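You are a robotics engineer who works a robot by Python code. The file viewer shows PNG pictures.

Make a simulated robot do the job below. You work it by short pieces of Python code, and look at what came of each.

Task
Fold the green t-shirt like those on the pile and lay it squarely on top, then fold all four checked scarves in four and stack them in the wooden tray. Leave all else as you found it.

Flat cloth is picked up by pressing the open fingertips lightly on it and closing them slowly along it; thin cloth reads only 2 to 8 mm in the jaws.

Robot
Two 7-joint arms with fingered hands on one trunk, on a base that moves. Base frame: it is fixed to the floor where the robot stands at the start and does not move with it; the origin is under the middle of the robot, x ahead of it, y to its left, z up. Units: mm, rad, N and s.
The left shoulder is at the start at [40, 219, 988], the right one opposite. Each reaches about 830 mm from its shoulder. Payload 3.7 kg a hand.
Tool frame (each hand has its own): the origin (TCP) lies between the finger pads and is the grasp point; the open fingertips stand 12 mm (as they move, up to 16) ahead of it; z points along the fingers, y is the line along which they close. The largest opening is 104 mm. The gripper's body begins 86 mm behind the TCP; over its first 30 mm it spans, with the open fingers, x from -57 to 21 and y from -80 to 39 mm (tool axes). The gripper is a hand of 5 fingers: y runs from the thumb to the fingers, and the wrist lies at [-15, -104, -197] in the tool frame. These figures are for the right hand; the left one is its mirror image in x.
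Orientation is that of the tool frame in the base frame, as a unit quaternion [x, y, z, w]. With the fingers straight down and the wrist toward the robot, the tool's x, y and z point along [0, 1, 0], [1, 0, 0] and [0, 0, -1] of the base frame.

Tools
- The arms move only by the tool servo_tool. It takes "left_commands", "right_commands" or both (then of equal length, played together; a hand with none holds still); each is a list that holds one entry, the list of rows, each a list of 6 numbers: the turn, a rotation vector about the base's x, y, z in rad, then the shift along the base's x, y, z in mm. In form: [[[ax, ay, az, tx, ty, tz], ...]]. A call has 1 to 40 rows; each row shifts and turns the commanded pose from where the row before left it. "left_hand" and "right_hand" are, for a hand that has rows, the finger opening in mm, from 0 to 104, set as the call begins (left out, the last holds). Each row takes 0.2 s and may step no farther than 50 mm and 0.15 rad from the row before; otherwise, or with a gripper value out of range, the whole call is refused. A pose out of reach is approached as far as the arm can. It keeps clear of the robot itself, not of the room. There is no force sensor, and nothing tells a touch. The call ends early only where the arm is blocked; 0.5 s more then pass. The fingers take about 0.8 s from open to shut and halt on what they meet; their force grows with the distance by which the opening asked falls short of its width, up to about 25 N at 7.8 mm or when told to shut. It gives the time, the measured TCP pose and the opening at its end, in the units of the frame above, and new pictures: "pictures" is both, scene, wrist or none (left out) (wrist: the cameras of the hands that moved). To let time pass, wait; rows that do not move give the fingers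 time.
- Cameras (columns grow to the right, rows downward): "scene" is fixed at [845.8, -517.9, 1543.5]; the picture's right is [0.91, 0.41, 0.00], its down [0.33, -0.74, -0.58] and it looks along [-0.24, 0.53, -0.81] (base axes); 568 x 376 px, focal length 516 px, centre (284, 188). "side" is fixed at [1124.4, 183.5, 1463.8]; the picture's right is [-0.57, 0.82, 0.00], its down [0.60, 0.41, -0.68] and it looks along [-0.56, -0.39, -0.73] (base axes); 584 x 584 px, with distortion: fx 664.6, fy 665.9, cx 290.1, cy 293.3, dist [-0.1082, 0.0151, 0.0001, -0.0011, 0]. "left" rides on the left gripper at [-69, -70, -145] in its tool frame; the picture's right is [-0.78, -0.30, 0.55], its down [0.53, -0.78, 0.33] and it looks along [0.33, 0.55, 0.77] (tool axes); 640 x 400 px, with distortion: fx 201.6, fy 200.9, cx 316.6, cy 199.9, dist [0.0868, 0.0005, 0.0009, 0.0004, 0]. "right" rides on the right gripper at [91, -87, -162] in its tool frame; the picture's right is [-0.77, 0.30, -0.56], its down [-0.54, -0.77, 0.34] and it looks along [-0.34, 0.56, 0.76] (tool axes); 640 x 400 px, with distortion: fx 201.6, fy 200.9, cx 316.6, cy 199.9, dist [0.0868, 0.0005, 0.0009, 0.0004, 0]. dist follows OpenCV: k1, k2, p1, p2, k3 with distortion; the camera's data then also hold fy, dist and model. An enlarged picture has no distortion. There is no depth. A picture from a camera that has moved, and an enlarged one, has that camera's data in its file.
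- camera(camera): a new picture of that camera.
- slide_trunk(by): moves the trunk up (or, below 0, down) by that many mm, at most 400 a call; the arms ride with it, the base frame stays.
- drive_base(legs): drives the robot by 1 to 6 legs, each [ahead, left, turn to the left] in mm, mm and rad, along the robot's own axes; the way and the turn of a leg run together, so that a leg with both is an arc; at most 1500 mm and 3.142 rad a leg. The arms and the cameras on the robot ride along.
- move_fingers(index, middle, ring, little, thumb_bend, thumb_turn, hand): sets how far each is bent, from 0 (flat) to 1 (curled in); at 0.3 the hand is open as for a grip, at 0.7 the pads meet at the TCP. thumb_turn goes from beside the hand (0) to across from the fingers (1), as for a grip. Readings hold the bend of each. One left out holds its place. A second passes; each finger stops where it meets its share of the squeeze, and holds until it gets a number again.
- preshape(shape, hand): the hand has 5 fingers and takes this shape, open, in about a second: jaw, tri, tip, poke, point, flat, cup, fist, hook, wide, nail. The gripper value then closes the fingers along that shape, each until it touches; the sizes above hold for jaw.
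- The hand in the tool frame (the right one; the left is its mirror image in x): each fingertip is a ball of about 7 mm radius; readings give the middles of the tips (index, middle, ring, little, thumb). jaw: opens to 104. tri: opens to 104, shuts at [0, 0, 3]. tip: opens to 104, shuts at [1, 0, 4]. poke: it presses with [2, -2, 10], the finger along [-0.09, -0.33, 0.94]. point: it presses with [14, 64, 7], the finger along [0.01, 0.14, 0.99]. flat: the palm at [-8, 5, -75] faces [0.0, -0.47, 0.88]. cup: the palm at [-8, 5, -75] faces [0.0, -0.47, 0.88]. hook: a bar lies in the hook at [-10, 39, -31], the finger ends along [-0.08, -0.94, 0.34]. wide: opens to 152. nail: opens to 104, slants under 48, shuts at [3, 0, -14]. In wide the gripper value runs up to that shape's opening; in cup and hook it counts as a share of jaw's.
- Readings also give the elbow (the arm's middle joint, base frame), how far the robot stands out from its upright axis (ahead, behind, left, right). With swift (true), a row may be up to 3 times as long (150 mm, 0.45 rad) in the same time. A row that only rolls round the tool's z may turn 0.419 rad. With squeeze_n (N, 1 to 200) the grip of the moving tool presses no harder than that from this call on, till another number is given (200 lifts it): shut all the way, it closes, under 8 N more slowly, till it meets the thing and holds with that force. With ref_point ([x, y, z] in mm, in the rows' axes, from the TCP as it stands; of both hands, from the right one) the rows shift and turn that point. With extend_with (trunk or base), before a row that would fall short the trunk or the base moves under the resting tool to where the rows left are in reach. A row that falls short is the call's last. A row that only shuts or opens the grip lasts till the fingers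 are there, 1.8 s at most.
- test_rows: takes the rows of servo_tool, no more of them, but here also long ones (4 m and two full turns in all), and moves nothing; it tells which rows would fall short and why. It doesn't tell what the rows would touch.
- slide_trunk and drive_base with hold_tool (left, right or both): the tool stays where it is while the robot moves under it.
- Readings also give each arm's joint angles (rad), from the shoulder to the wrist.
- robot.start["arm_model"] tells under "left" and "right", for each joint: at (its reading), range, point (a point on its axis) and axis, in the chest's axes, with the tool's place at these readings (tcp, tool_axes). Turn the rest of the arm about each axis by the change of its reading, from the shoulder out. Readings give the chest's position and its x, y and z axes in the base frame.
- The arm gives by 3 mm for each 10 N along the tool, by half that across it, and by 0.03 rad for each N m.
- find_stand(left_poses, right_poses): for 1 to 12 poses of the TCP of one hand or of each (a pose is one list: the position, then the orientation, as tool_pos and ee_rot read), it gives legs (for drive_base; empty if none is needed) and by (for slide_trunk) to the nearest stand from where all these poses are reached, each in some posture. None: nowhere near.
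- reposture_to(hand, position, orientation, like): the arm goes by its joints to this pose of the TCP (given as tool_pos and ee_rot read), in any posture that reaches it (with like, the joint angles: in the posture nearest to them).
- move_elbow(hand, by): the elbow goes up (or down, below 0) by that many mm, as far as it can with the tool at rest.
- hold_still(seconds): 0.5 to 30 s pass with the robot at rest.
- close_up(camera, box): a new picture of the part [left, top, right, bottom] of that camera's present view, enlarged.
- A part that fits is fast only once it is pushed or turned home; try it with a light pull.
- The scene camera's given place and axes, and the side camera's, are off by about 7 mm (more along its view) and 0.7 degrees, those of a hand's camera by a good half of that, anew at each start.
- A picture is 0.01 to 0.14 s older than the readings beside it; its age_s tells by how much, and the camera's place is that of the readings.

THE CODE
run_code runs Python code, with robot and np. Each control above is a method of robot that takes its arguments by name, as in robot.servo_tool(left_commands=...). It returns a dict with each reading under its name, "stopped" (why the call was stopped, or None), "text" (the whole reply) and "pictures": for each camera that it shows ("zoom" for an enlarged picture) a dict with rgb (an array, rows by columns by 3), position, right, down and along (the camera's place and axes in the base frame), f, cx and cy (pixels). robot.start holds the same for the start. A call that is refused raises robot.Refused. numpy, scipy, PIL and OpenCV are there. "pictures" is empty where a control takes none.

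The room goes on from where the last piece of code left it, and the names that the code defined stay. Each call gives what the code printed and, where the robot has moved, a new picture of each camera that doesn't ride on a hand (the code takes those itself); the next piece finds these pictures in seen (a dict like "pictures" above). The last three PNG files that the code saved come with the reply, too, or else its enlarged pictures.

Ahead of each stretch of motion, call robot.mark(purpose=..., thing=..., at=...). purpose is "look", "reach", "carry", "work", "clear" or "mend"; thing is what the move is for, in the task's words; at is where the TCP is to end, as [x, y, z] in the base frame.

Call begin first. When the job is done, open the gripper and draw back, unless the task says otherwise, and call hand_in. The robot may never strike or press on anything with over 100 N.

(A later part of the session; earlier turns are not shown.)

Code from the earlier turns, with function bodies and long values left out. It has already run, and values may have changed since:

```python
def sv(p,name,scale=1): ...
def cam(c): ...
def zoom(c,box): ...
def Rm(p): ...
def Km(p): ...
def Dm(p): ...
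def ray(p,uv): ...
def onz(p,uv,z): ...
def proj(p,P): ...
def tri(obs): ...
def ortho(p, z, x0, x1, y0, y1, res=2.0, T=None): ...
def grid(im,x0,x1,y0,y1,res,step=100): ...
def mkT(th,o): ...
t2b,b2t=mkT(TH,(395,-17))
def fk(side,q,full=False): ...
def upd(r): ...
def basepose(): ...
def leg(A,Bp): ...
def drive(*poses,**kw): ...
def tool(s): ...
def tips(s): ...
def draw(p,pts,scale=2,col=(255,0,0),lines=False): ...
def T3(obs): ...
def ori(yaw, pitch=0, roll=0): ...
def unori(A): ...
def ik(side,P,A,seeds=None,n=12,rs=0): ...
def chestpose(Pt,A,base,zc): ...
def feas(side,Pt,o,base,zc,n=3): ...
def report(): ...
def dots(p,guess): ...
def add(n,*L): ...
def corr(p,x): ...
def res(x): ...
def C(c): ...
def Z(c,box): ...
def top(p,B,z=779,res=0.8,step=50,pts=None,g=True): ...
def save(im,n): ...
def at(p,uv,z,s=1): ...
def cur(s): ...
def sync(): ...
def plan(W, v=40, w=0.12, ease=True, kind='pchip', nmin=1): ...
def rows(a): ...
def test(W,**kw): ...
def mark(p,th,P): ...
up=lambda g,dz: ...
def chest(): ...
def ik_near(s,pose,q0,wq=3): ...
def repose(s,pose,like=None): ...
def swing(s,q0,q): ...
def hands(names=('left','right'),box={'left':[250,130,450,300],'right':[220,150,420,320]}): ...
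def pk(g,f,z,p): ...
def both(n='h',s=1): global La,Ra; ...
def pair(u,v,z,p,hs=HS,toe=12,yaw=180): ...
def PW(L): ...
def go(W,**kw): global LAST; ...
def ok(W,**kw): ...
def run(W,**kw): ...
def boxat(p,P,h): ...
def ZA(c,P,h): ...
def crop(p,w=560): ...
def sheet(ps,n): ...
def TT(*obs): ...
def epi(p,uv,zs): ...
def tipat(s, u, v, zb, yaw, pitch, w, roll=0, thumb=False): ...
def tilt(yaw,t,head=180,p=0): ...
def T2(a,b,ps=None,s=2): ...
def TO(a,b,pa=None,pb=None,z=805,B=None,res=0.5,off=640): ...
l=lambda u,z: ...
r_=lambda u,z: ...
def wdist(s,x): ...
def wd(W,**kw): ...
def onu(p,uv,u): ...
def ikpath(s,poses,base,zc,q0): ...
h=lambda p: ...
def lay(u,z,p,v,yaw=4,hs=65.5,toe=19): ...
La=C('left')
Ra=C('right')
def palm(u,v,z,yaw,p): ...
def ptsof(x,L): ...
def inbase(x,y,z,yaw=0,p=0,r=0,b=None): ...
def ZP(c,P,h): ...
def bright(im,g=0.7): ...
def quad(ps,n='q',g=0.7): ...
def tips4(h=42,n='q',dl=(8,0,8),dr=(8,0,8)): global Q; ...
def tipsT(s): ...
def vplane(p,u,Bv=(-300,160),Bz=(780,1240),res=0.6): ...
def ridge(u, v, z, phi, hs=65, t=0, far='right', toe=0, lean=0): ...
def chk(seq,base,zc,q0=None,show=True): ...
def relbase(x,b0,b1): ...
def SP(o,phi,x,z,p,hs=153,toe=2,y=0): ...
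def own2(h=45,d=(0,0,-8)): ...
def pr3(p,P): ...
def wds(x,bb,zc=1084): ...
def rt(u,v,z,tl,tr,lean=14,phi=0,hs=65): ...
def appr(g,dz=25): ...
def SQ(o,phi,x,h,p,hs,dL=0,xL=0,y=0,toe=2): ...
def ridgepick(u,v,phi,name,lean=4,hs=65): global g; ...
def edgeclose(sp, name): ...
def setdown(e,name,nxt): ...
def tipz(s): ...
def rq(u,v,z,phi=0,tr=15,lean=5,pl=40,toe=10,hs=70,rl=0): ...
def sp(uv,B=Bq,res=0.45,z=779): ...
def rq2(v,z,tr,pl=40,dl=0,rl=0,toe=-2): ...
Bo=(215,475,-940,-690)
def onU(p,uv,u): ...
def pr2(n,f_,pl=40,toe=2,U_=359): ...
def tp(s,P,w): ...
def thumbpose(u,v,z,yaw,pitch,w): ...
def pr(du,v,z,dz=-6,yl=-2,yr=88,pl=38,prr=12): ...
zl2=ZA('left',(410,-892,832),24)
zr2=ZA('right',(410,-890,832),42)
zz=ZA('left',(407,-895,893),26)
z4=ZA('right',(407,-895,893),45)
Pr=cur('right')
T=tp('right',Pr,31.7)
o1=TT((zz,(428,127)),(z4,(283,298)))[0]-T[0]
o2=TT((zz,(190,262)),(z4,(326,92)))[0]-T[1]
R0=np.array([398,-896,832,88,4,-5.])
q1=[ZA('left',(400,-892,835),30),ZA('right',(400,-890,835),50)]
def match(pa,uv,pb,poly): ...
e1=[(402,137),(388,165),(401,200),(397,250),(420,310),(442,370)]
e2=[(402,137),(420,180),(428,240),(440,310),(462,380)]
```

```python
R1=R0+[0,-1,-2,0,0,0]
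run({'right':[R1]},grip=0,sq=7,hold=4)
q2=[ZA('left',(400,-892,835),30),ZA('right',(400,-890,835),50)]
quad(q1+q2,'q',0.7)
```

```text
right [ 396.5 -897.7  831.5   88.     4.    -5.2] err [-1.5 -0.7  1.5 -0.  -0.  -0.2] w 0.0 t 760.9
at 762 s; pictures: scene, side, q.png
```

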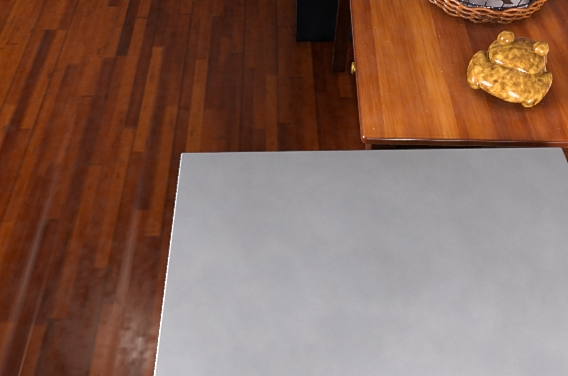

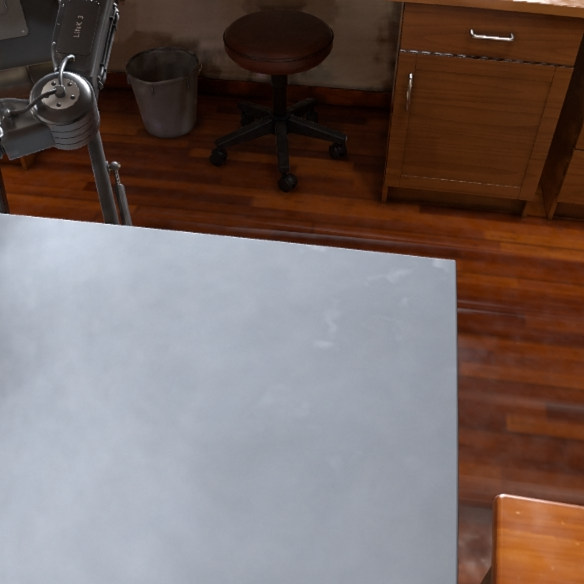

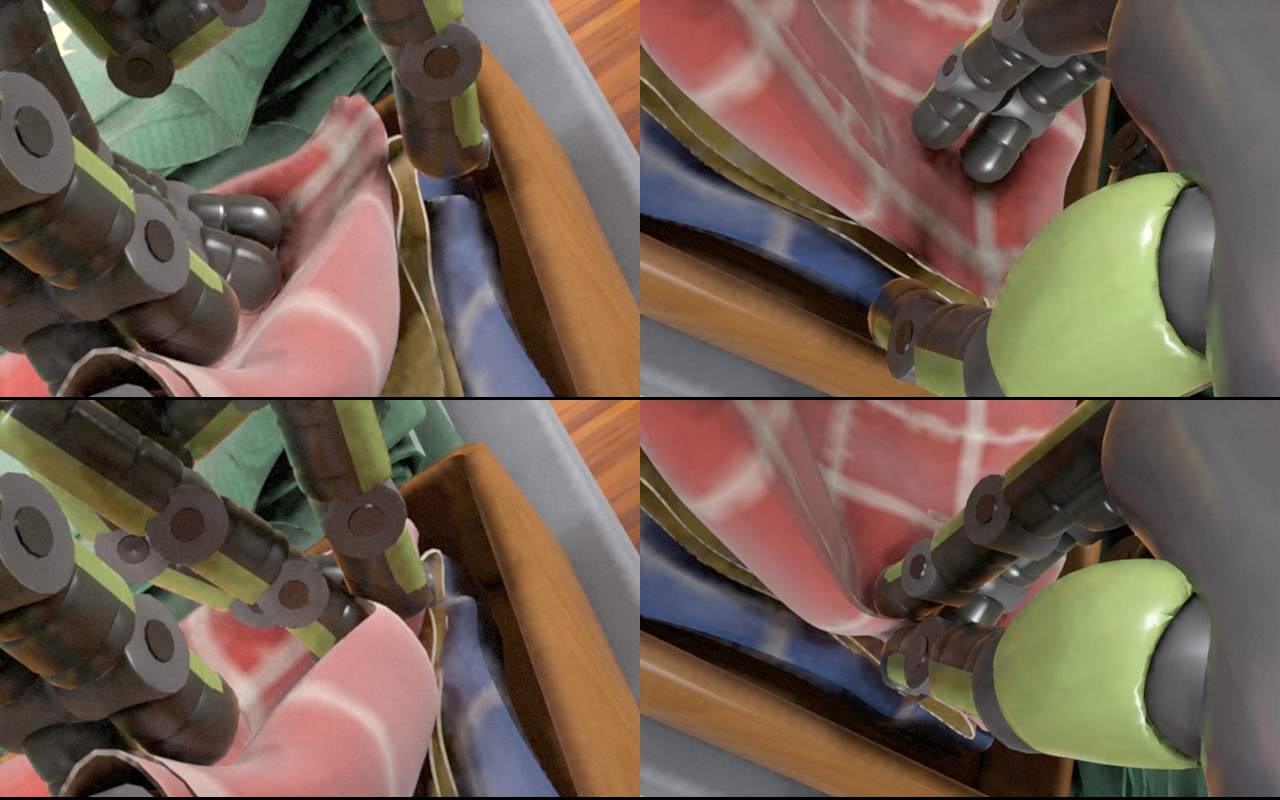

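```python
L2=np.array([302,-882,878,-2,38,0.]);R2=np.array([398,-888,868,88,6,-5.])
mark('mend','red scarf',R2)
run(PW([(L2,R2)]),v=14)
both()
q2=[ZA('left',(385,-885,845),50),ZA('right',(385,-885,845),85)]
save(q2[0]['rgb'],'a'); save(q2[1]['rgb'],'b')
```

```text
left [ 302.1 -881.4  878.    -2.    38.2    0.2] err [ 0.1  0.6  0.  -0.   0.2  0.2] w 0.0 t 763.2
right [ 396.3 -888.1  868.9   87.9    5.7   -4.9] err [-1.7 -0.1  0.9 -0.1 -0.3  0.1] w 0.0 t 763.2
at 765 s; pictures: scene, side, h.png, a.png, b.png
```

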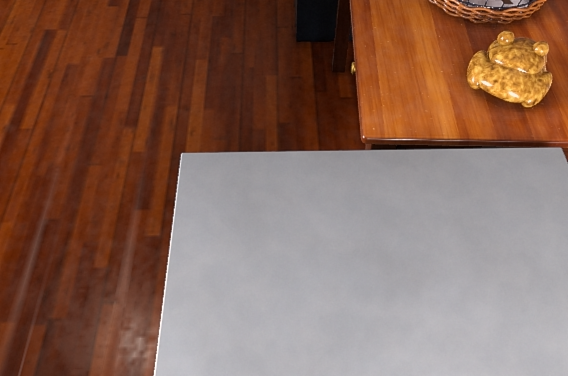

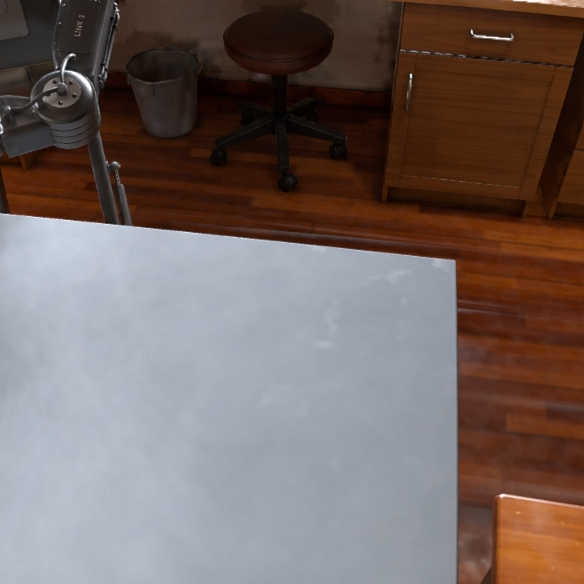

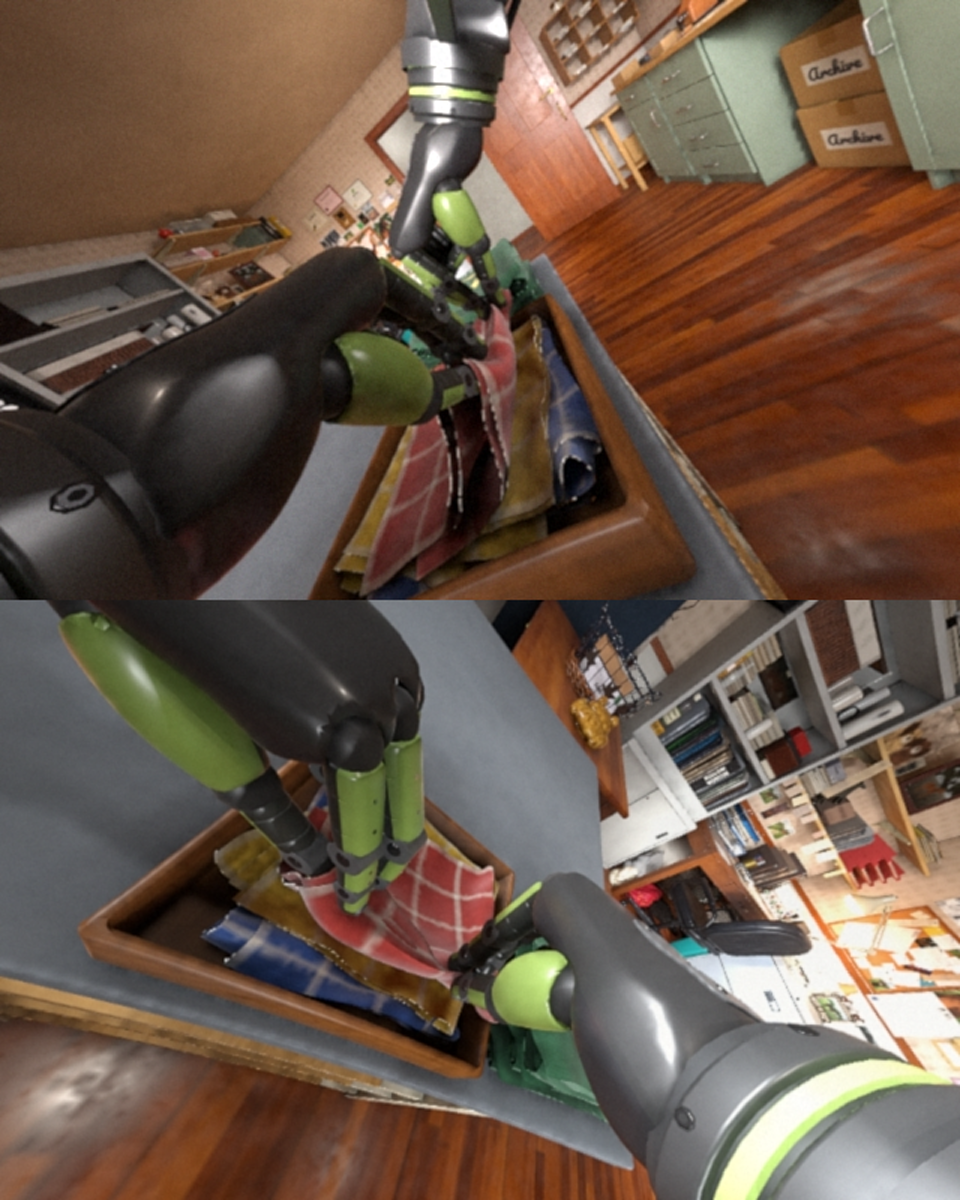

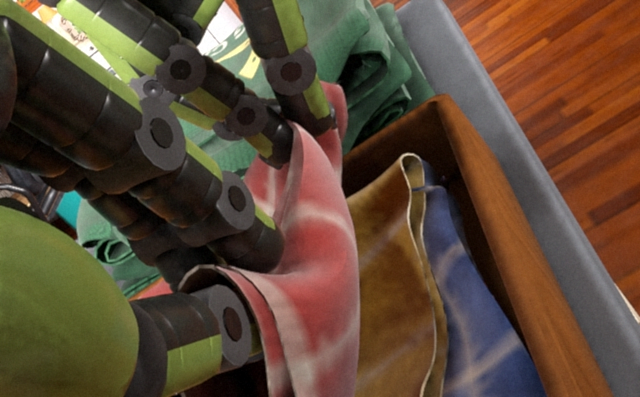

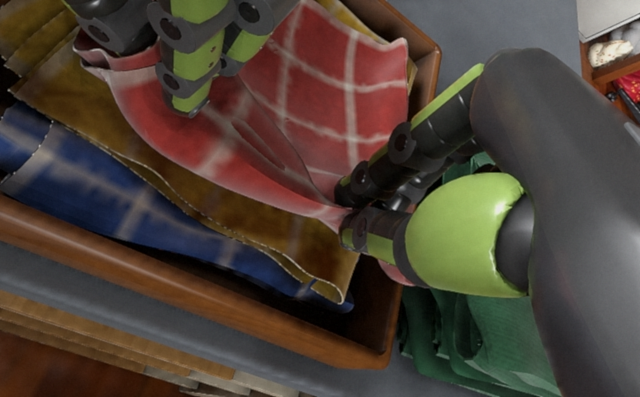

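```python
def pr(ul,v,z,dz=-8,pl=38,prr=8,dv=-4):
    return (np.array([ul,v,z,-2,pl,0.]),np.array([ul+97,v+dv,z+dz,88,prr,-5.]))
path=[pr(298,-866,925),pr(292,-832,978),pr(286,-790,1012)]
mark('mend','red scarf',path[-1][0])
run(PW(path),v=20)
both()
q2=[ZA('left',(300,-790,880),150),ZA('right',(340,-790,880),120)]
save(q2[0]['rgb'],'a'); save(q2[1]['rgb'],'b')
```

```text
left [ 286.5 -788.6 1012.6   -1.8   38.    -0.2] err [ 0.5  1.4  0.6  0.2 -0.  -0.2] w 0.0 t 767.0
right [ 382.  -794.  1006.    88.1    7.8   -5. ] err [-1.  -0.   2.   0.1 -0.2  0. ] w 0.0 t 767.0
at 771 s; pictures: scene, side, h.png, a.png, b.png
```

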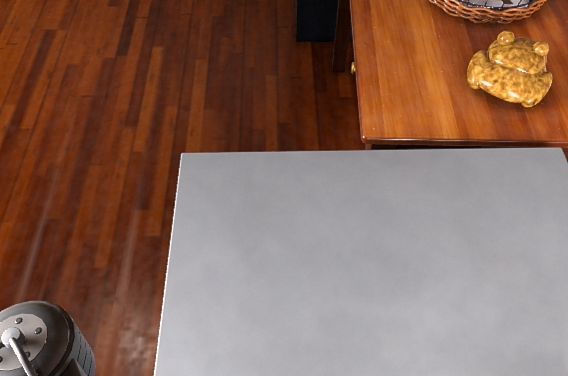

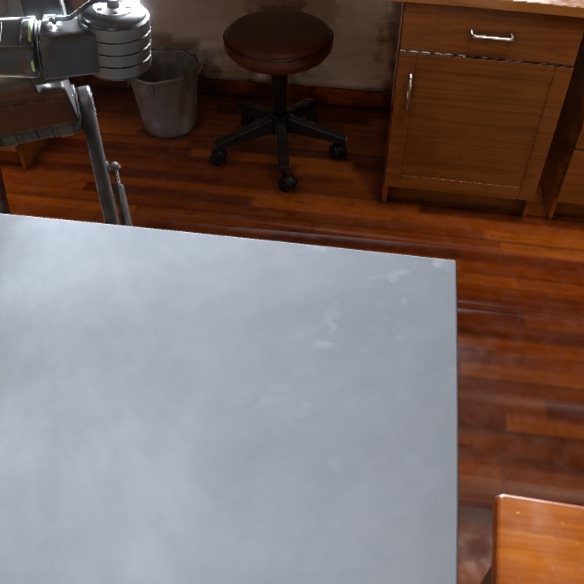

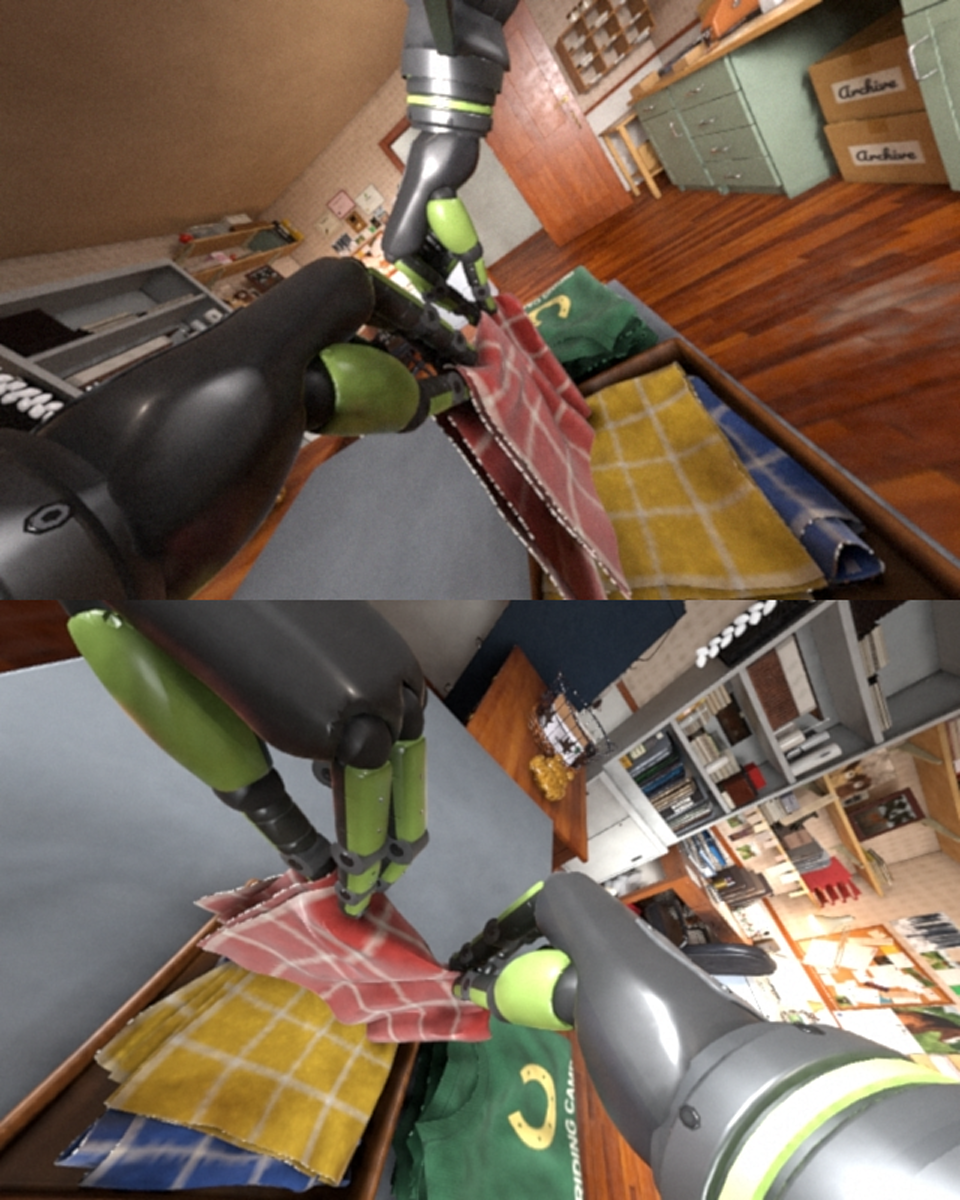

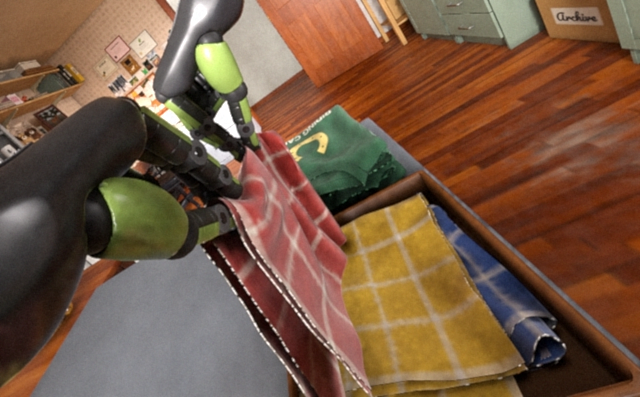

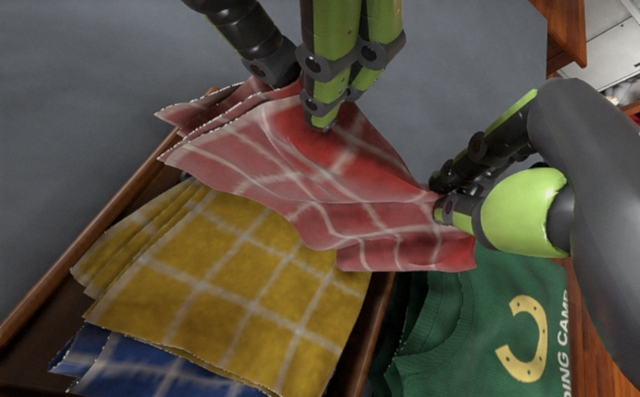

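```python
a,b=q2
print('near low',TT((a,(372,392)),(b,(158,158))))
print('far low',TT((a,(347,241)),(b,(338,268))))
print('far top',TT((a,(270,131)),(b,(476,267))))
print('near top',TT((a,(222,199)),(b,(268,93))))
save(top(Ra,Bo,z=808,res=0.4),'c')
z5=ZA('left',(255,-775,850),70);save(z5['rgb'],'a')
```

```text
near low (array([ 241.7, -801.7,  871.2]), [0.3, 0.3])
far low (array([ 398.7, -811.5,  833.6]), [0.8, 0.8])
far top (array([ 421.1, -817. ,  988.9]), [1.5, 1.5])
near top (array([ 271. , -803.5, 1020.3]), [2.9, 2.9])
at 775 s; pictures: c.png, a.png
```

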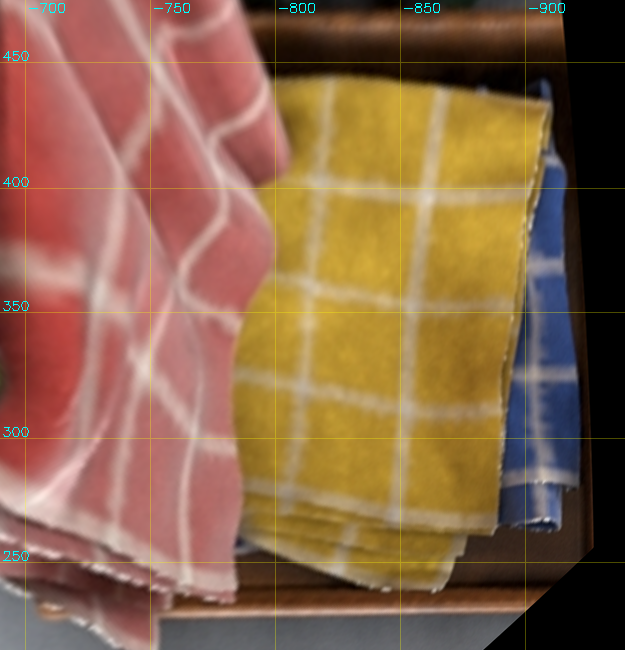

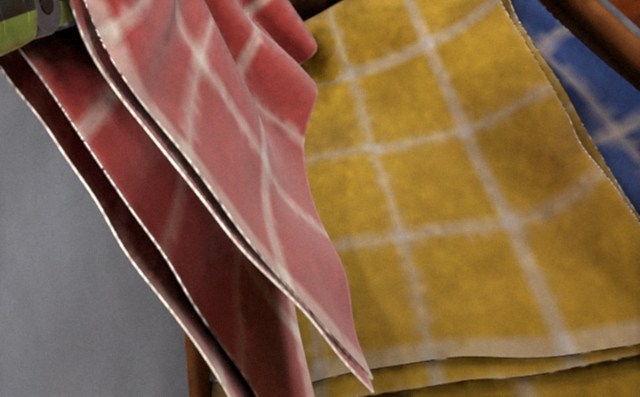

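```python
path=[pr(290,-735,1010,dz=-1),pr(294,-685,995,dz=4),pr(295,-672,968,dz=4),pr(295,-700,951,dz=4,prr=10),pr(293,-760,938,dz=3,prr=12),pr(290,-815,914,dz=2,prr=14)]
mark('mend','red scarf',path[-1][0])
run(PW(path),v=20)
both()
q2=[ZA('left',(310,-770,840),130),ZA('right',(340,-790,830),115)]
save(q2[0]['rgb'],'a'); save(q2[1]['rgb'],'b')
```

```text
left [ 290.2 -814.4  914.4   -1.7   38.1   -0.3] err [ 0.2  0.6  0.4  0.3  0.1 -0.3] w 0.0 t 779.1
right [ 385.8 -819.3  917.3   88.1   14.    -5. ] err [-1.2 -0.3  1.3  0.1  0.  -0. ] w 0.0 t 779.1
at 783 s; pictures: scene, side, h.png, a.png, b.png
```

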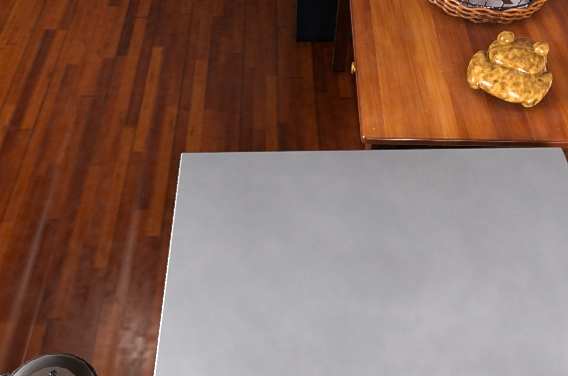

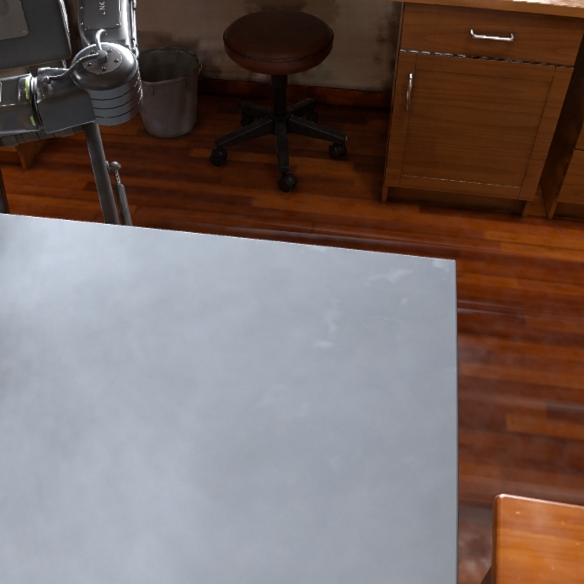

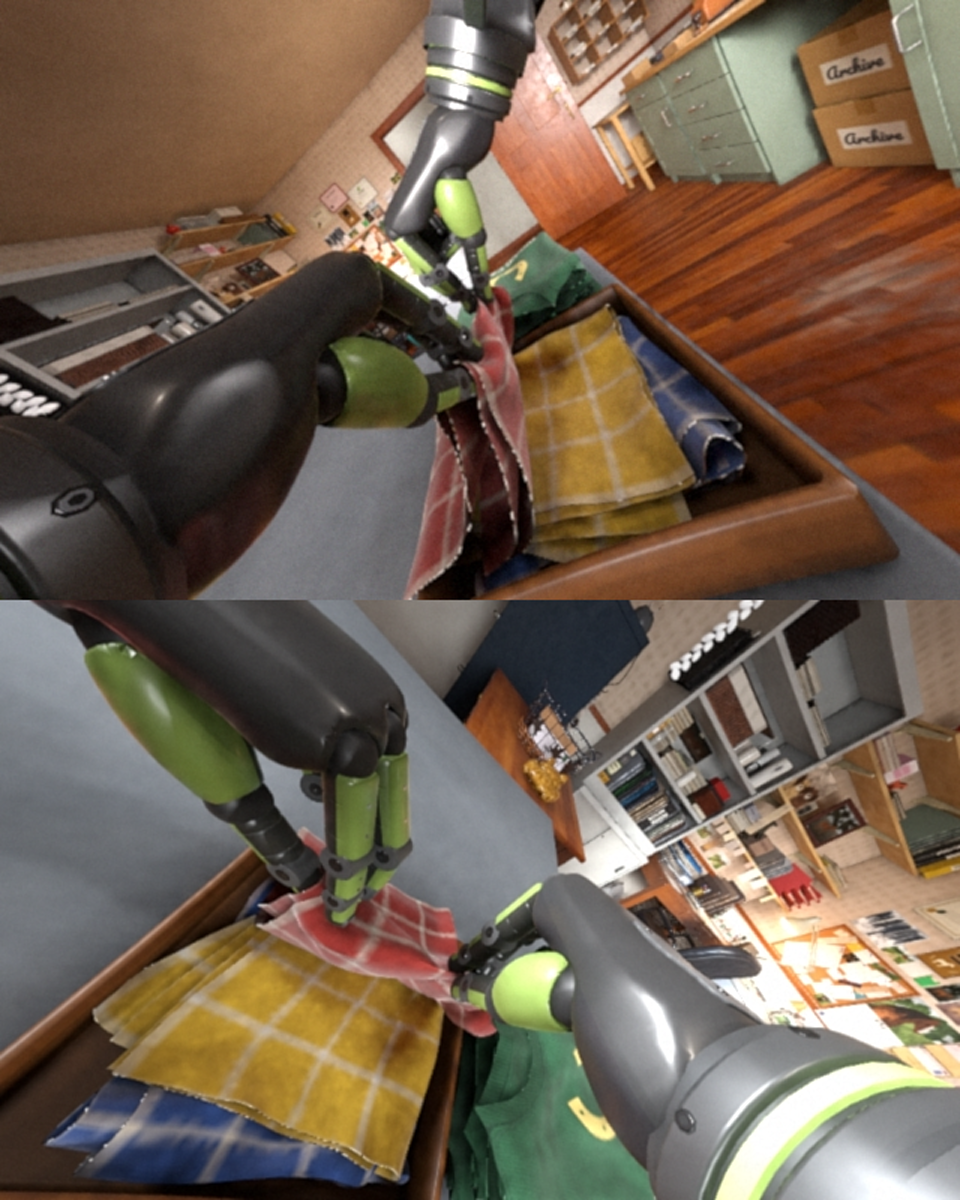

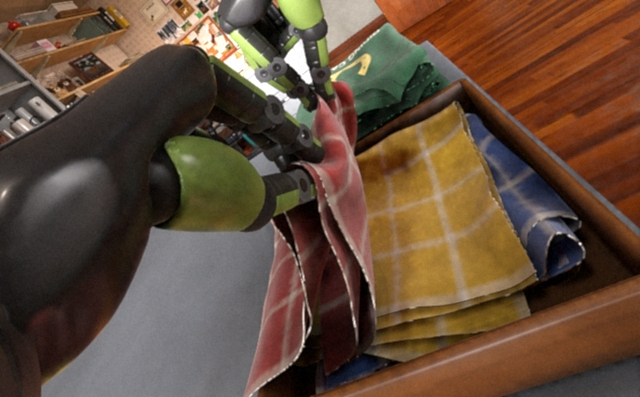

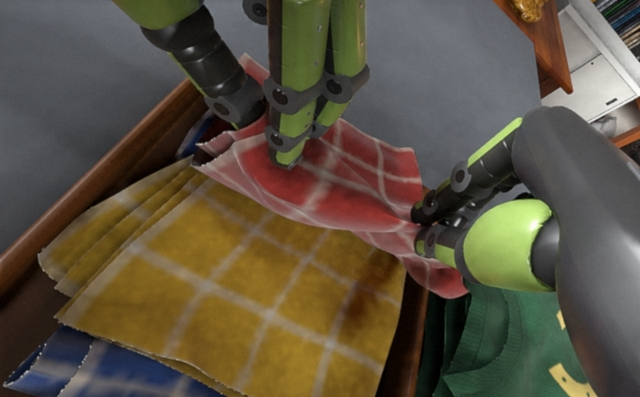

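```python
z5=ZA('left',(262,-740,815),55);z6=ZA('right',(262,-750,815),45)
save(z5['rgb'],'a');save(z6['rgb'],'b')
a=q2[0]
for uv in [(322,378),(247,395),(374,335),(355,345),(300,358)]:
    print(uv,[b2t(onz(a,np.array([uv],float),z)[0]).round() for z in (805,820)])
```

```text
(322, 378) [array([ 255., -748.,  805.]), array([ 245., -761.,  820.])]
(247, 395) [array([ 261., -682.,  805.]), array([ 251., -700.,  820.])]
(374, 335) [array([ 267., -788.,  805.]), array([ 256., -797.,  820.])]
(355, 345) [array([ 266., -773.,  805.]), array([ 255., -784.,  820.])]
(300, 358) [array([ 271., -728.,  805.]), array([ 260., -742.,  820.])]
at 788 s; pictures: a.png, b.png
```

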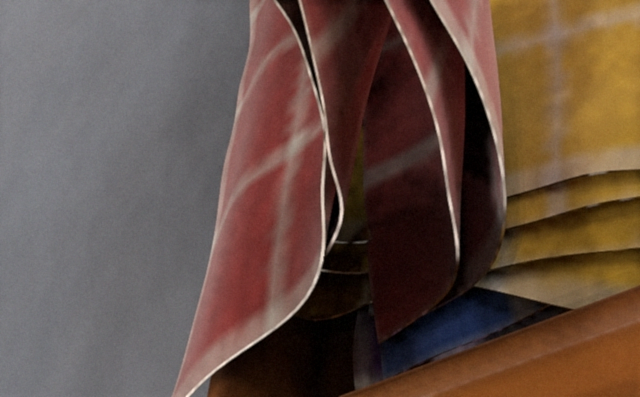

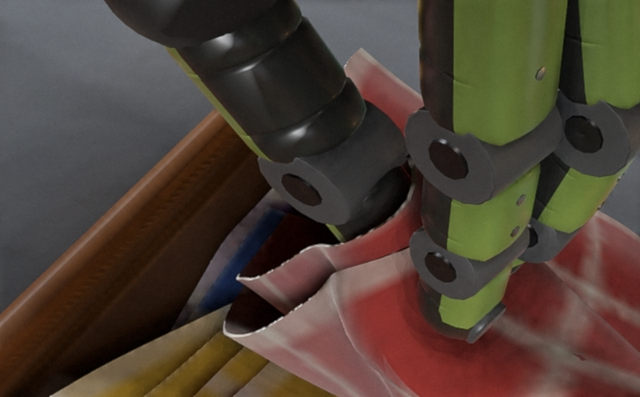

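```python
path=[pr(289,-860,882,dz=2,prr=16,dv=-2),pr(288,-892,854,dz=1,prr=18,dv=0),pr(288,-904,838,dz=0,prr=18,dv=2)]
mark('mend','red scarf',path[-1][0])
run(PW(path),v=15)
both()
q2=[ZA('left',(290,-800,815),105),ZA('right',(340,-810,815),135)]
save(q2[0]['rgb'],'a'); save(q2[1]['rgb'],'b')
```

```text
left [ 288.1 -902.6  838.4   -1.7   38.2   -0.4] err [ 0.1  1.4  0.4  0.3  0.2 -0.4] w 0.0 t 791.0
right [ 383.4 -902.5  839.9   88.    17.9   -5.1] err [-1.6 -0.5  1.9  0.  -0.1 -0.1] w 0.0 t 791.0
at 795 s; pictures: scene, side, h.png, a.png, b.png
```

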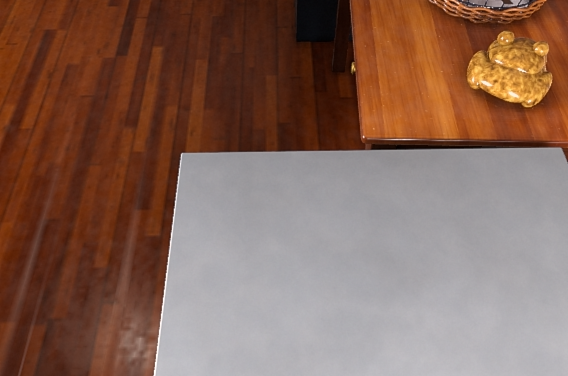

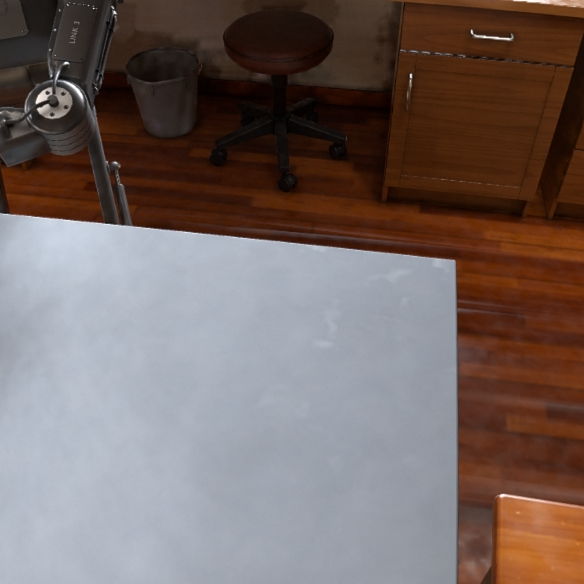

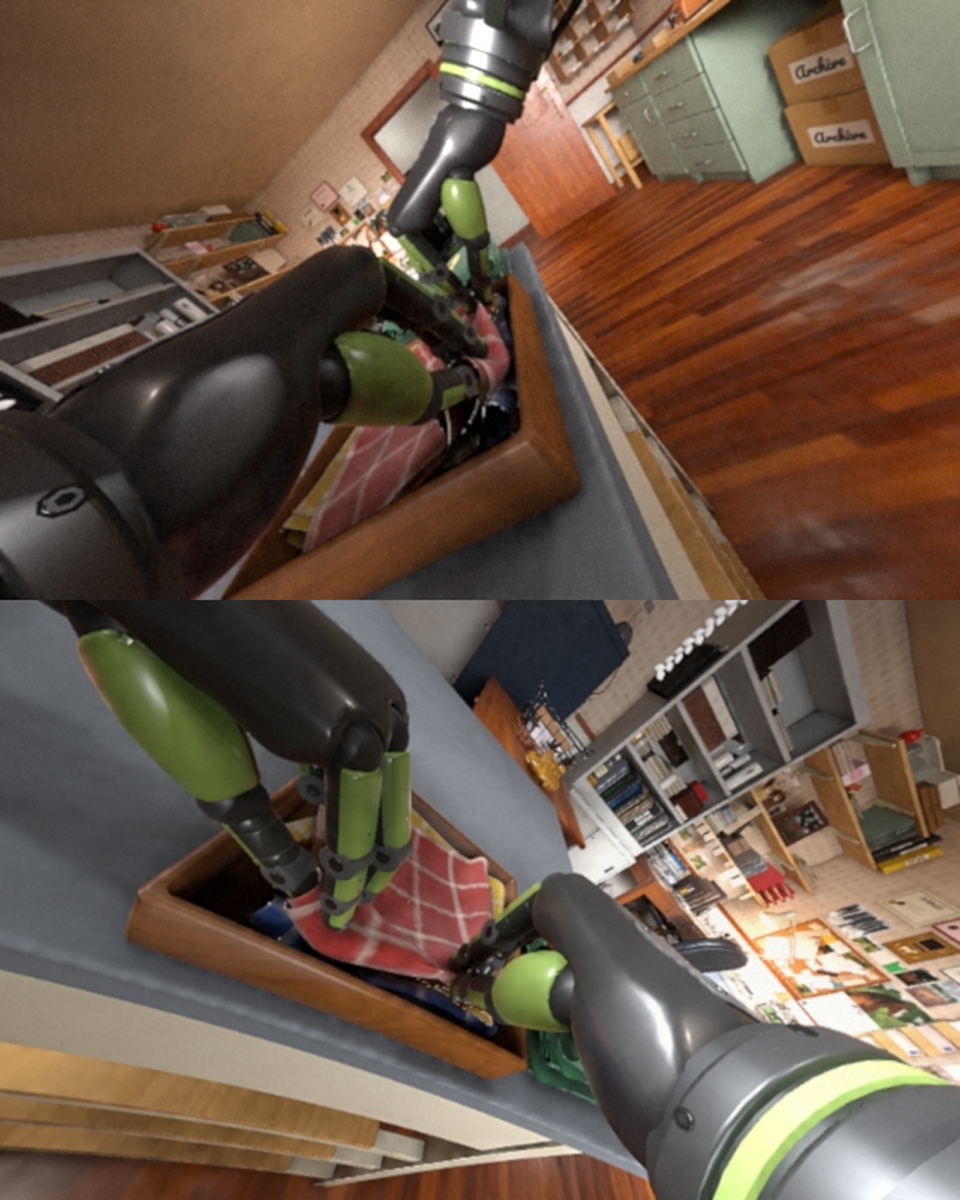

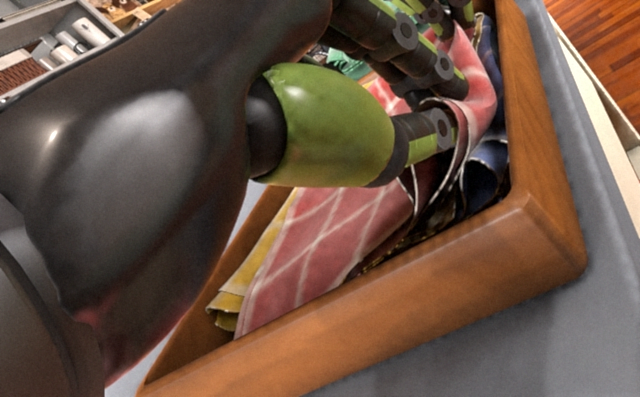

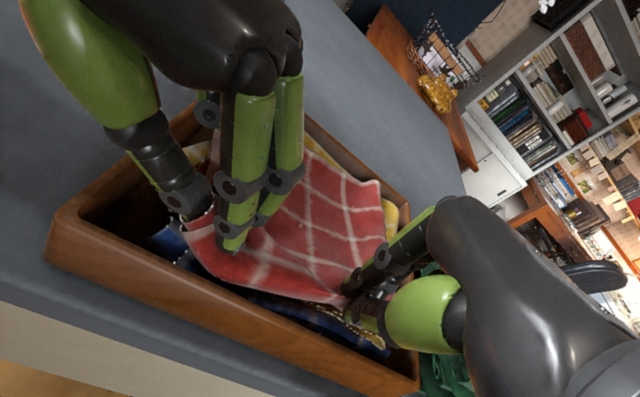

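```python
l0,r0=path[-1]
mark('clear','red scarf',l0+[-32,2,24,0,0,0])
run({'left':[l0+[0,2,-3,0,0,0]],'right':[r0+[0,3,-4,0,-4,0]]},grip={'left':24,'right':22},hold=2,v=8,ease=False)
run({'left':[l0+[-17,2,3,0,0,0],l0+[-32,3,20,0,-2,0]],'right':[r0+[0,1,18,0,-5,0],r0+[0,-4,48,-2,-6,0]]},v=14)
both()
q2=[ZA('left',(300,-860,820),75),ZA('right',(340,-820,815),125)]
save(q2[0]['rgb'],'a'); save(q2[1]['rgb'],'b')
```

```text
left [ 288.4 -901.6  835.3   -1.7   38.2   -0.4] err [ 0.4  0.4  0.3  0.3  0.2 -0.4] w 22.7 t 796.9
right [ 384.  -899.4  835.    88.    14.    -5.2] err [-1.  -0.4  1.   0.  -0.  -0.2] w 21.2 t 796.9
left [ 256.6 -900.3  858.3   -1.7   36.3   -0.3] err [ 0.6  0.7  0.3  0.3  0.3 -0.3] w 23.1 t 798.4
right [ 383.9 -906.5  887.2   85.8   12.1   -4.9] err [-1.1 -0.5  1.2 -0.2  0.1  0.1] w 21.8 t 798.4
at 798 s; pictures: scene, side, h.png, a.png, b.png
```

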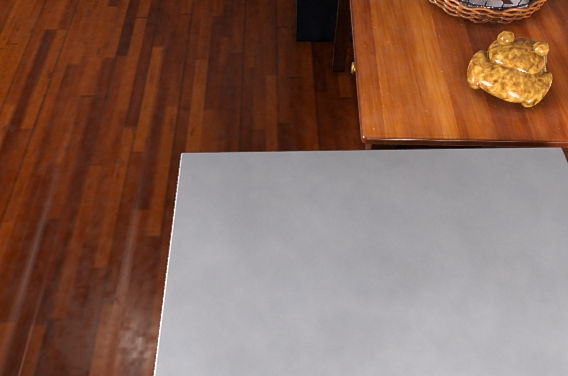

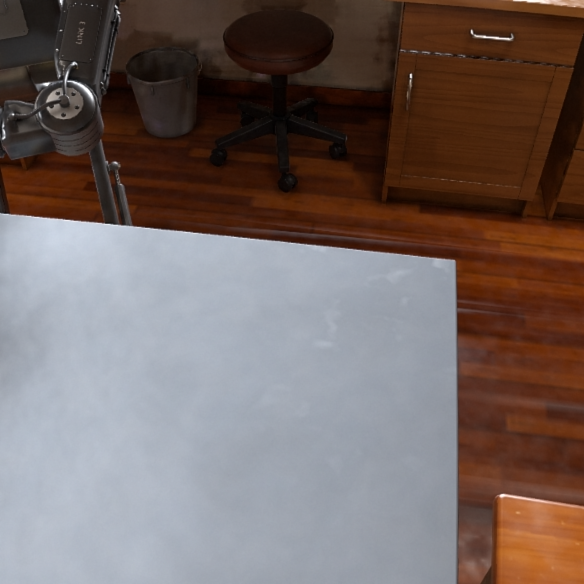

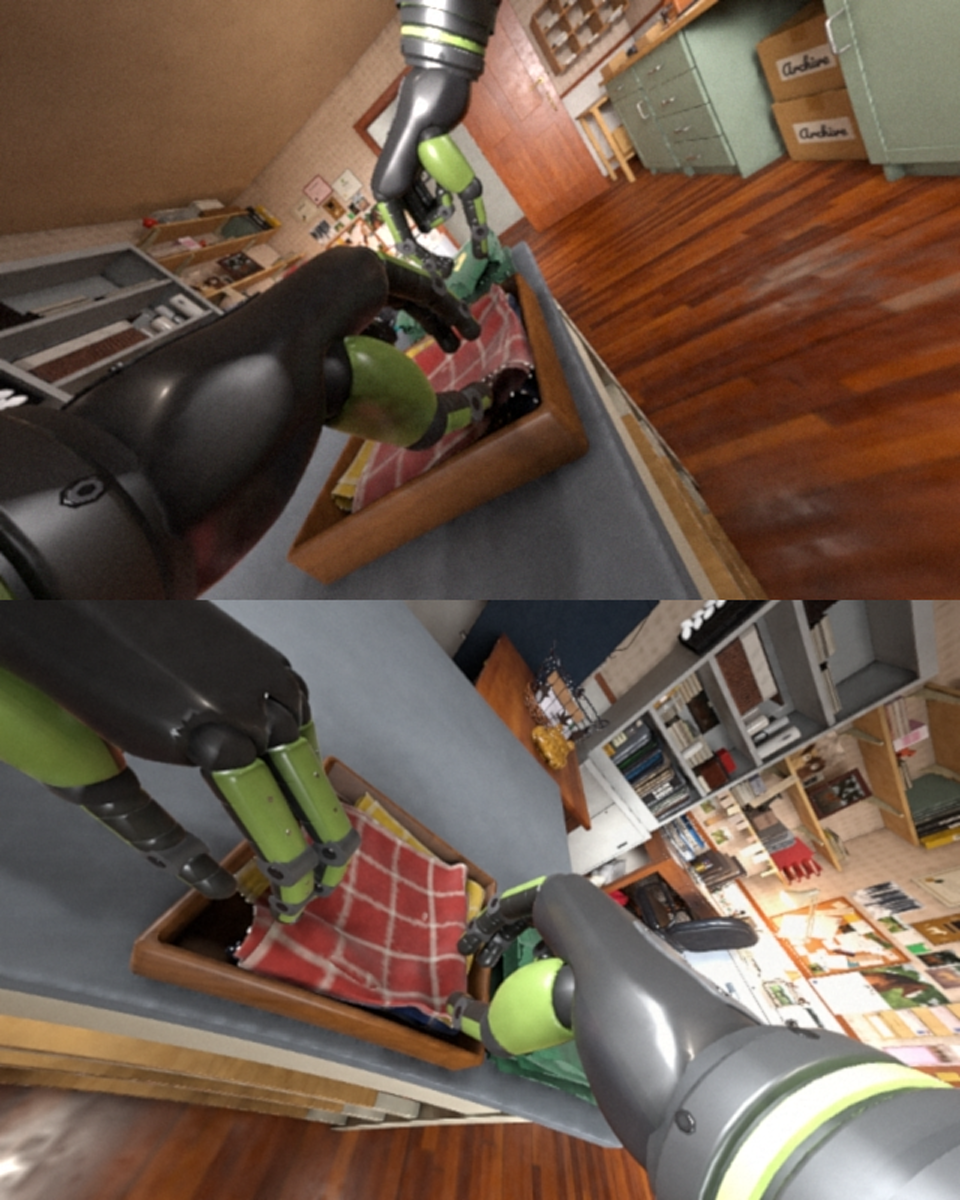

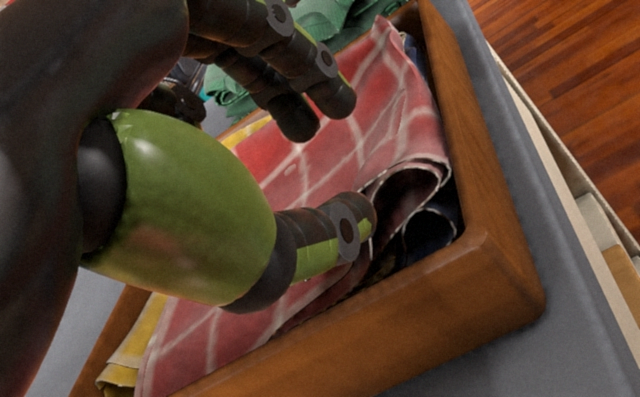

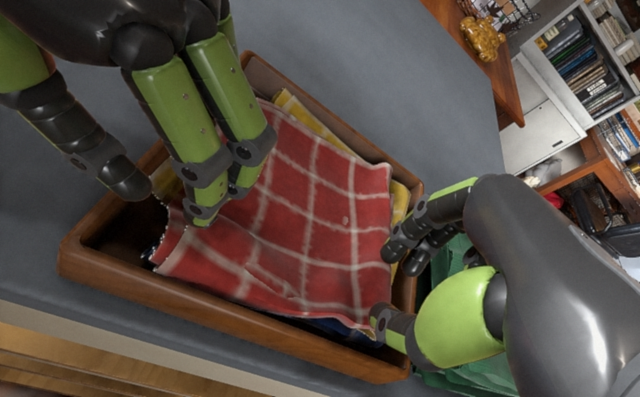

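```python
WLf=[np.array([240,-870,905,-6,28,0.]),np.array([235,-770,965,-25,10,0.]),np.array([240,-725,985,-35,4,0.])]
WRf=[np.array([384,-914,915,82,11,-5.]),np.array([382,-932,955,74,9,-5.]),np.array([378,-945,980,68,8,-5.])]
mark('clear','red scarf',WLf[-1])
run({'left':WLf,'right':WRf},grip=60,v=28)
both()
q2=[ZA('left',(340,-820,810),110),ZA('right',(340,-820,810),95)]
save(q2[0]['rgb'],'a'); save(q2[1]['rgb'],'b')
```

```text
left [ 240.2 -724.2  985.8  -34.9    4.3   -0.3] err [ 0.2  0.8  0.8  0.1  0.3 -0.3] w 59.8 t 800.7
right [ 376.8 -945.4  981.5   68.1    8.2   -5.3] err [-1.2 -0.4  1.5  0.1  0.2 -0.3] w 59.2 t 800.7
at 801 s; pictures: scene, side, h.png, a.png, b.png
```

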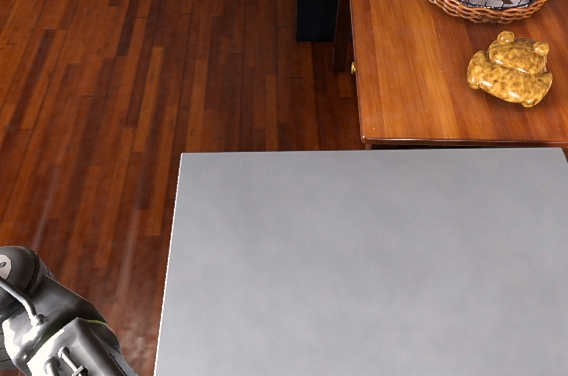

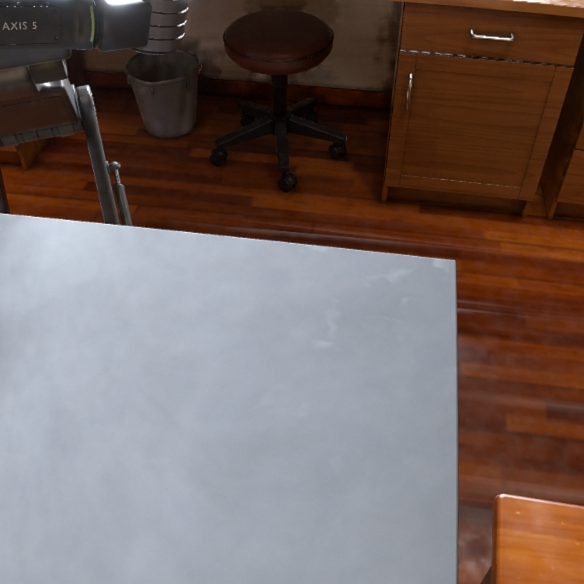

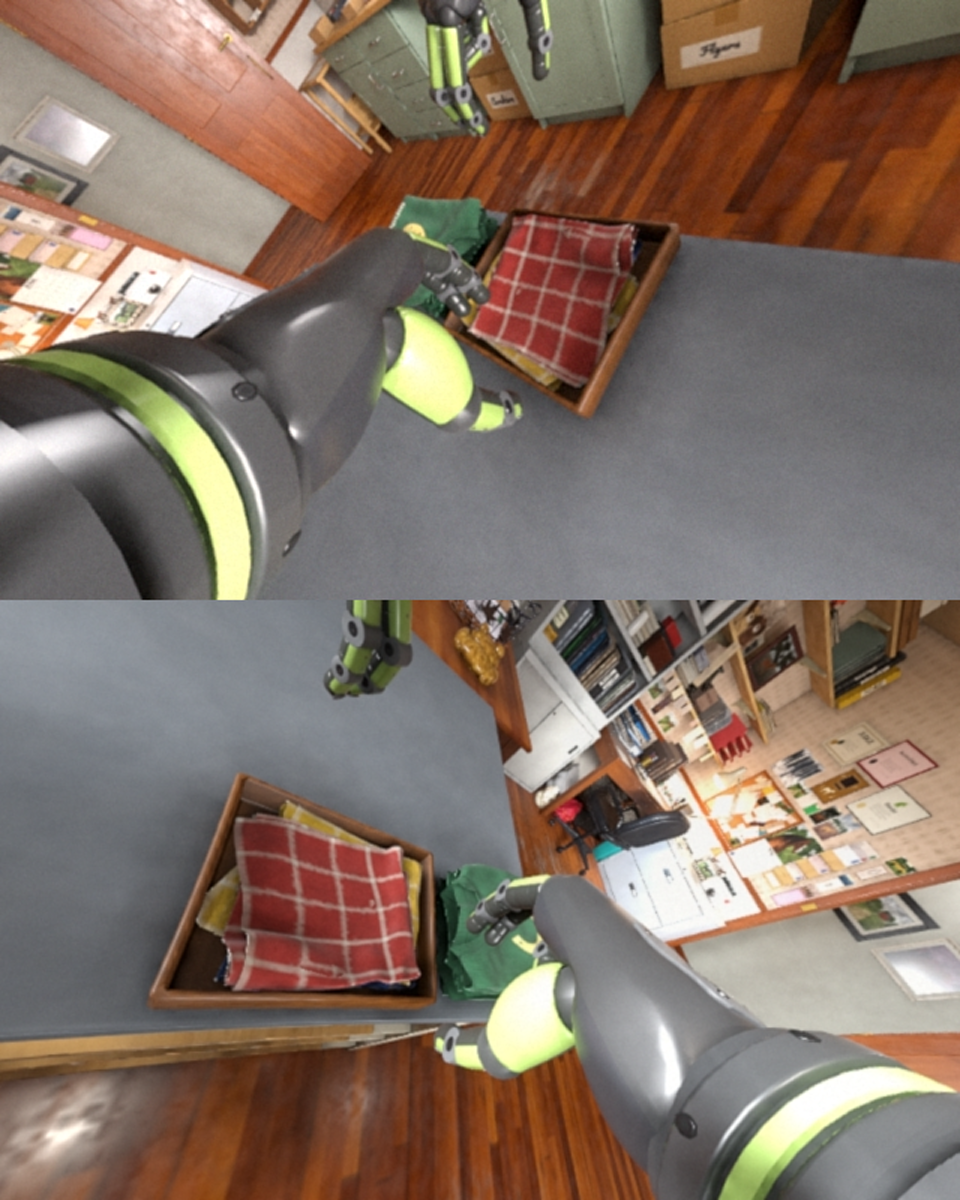

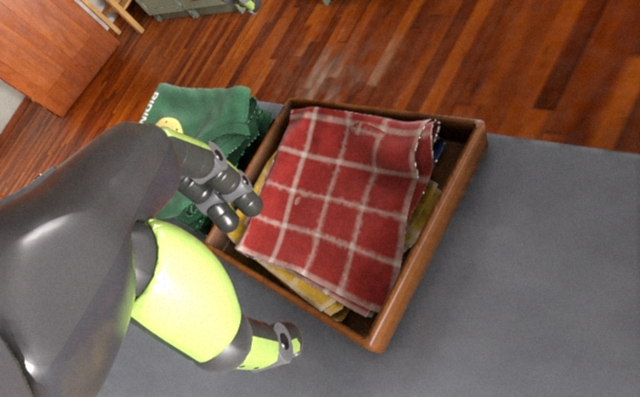

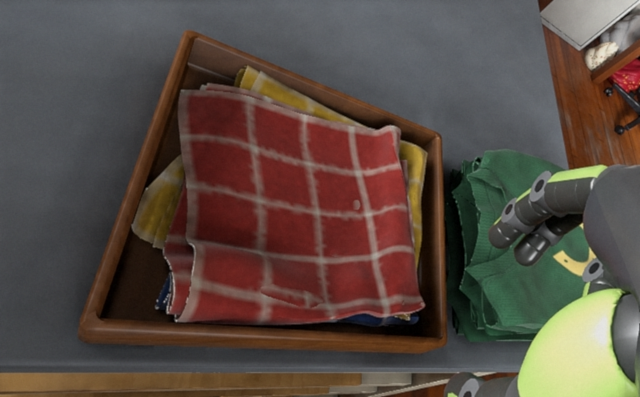

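```python
qs=[ZA('left',(255,-750,805),36),ZA('right',(255,-750,805),34),ZA('left',(400,-755,815),34),ZA('right',(590,-810,840),50)]
quad(qs,'q',0.7)
save(top(Ra,Bo,z=808,res=0.4),'c')
save(top(La,Bo,z=808,res=0.4),'d')
report()
```

```text
left [ 240.2 -724.2  985.8] [-34.9   4.3  -0.3] w 59.8 q [1.58, 0.2, -1.31, 1.47, 1.42, -1.13, 0.2] elbow [ -63. -454. 1099.]
right [ 376.8 -945.4  981.5] [68.1  8.2 -5.3] w 59.2 q [1.55, 1.3, -1.31, 1.59, 1.83, -1.06, -0.48] elbow [  103. -1247.  1094.]
base [-260.5 -849.8   26.9] chest z 1089.9 t 800.7
at 801 s; pictures: q.png, c.png, d.png
```

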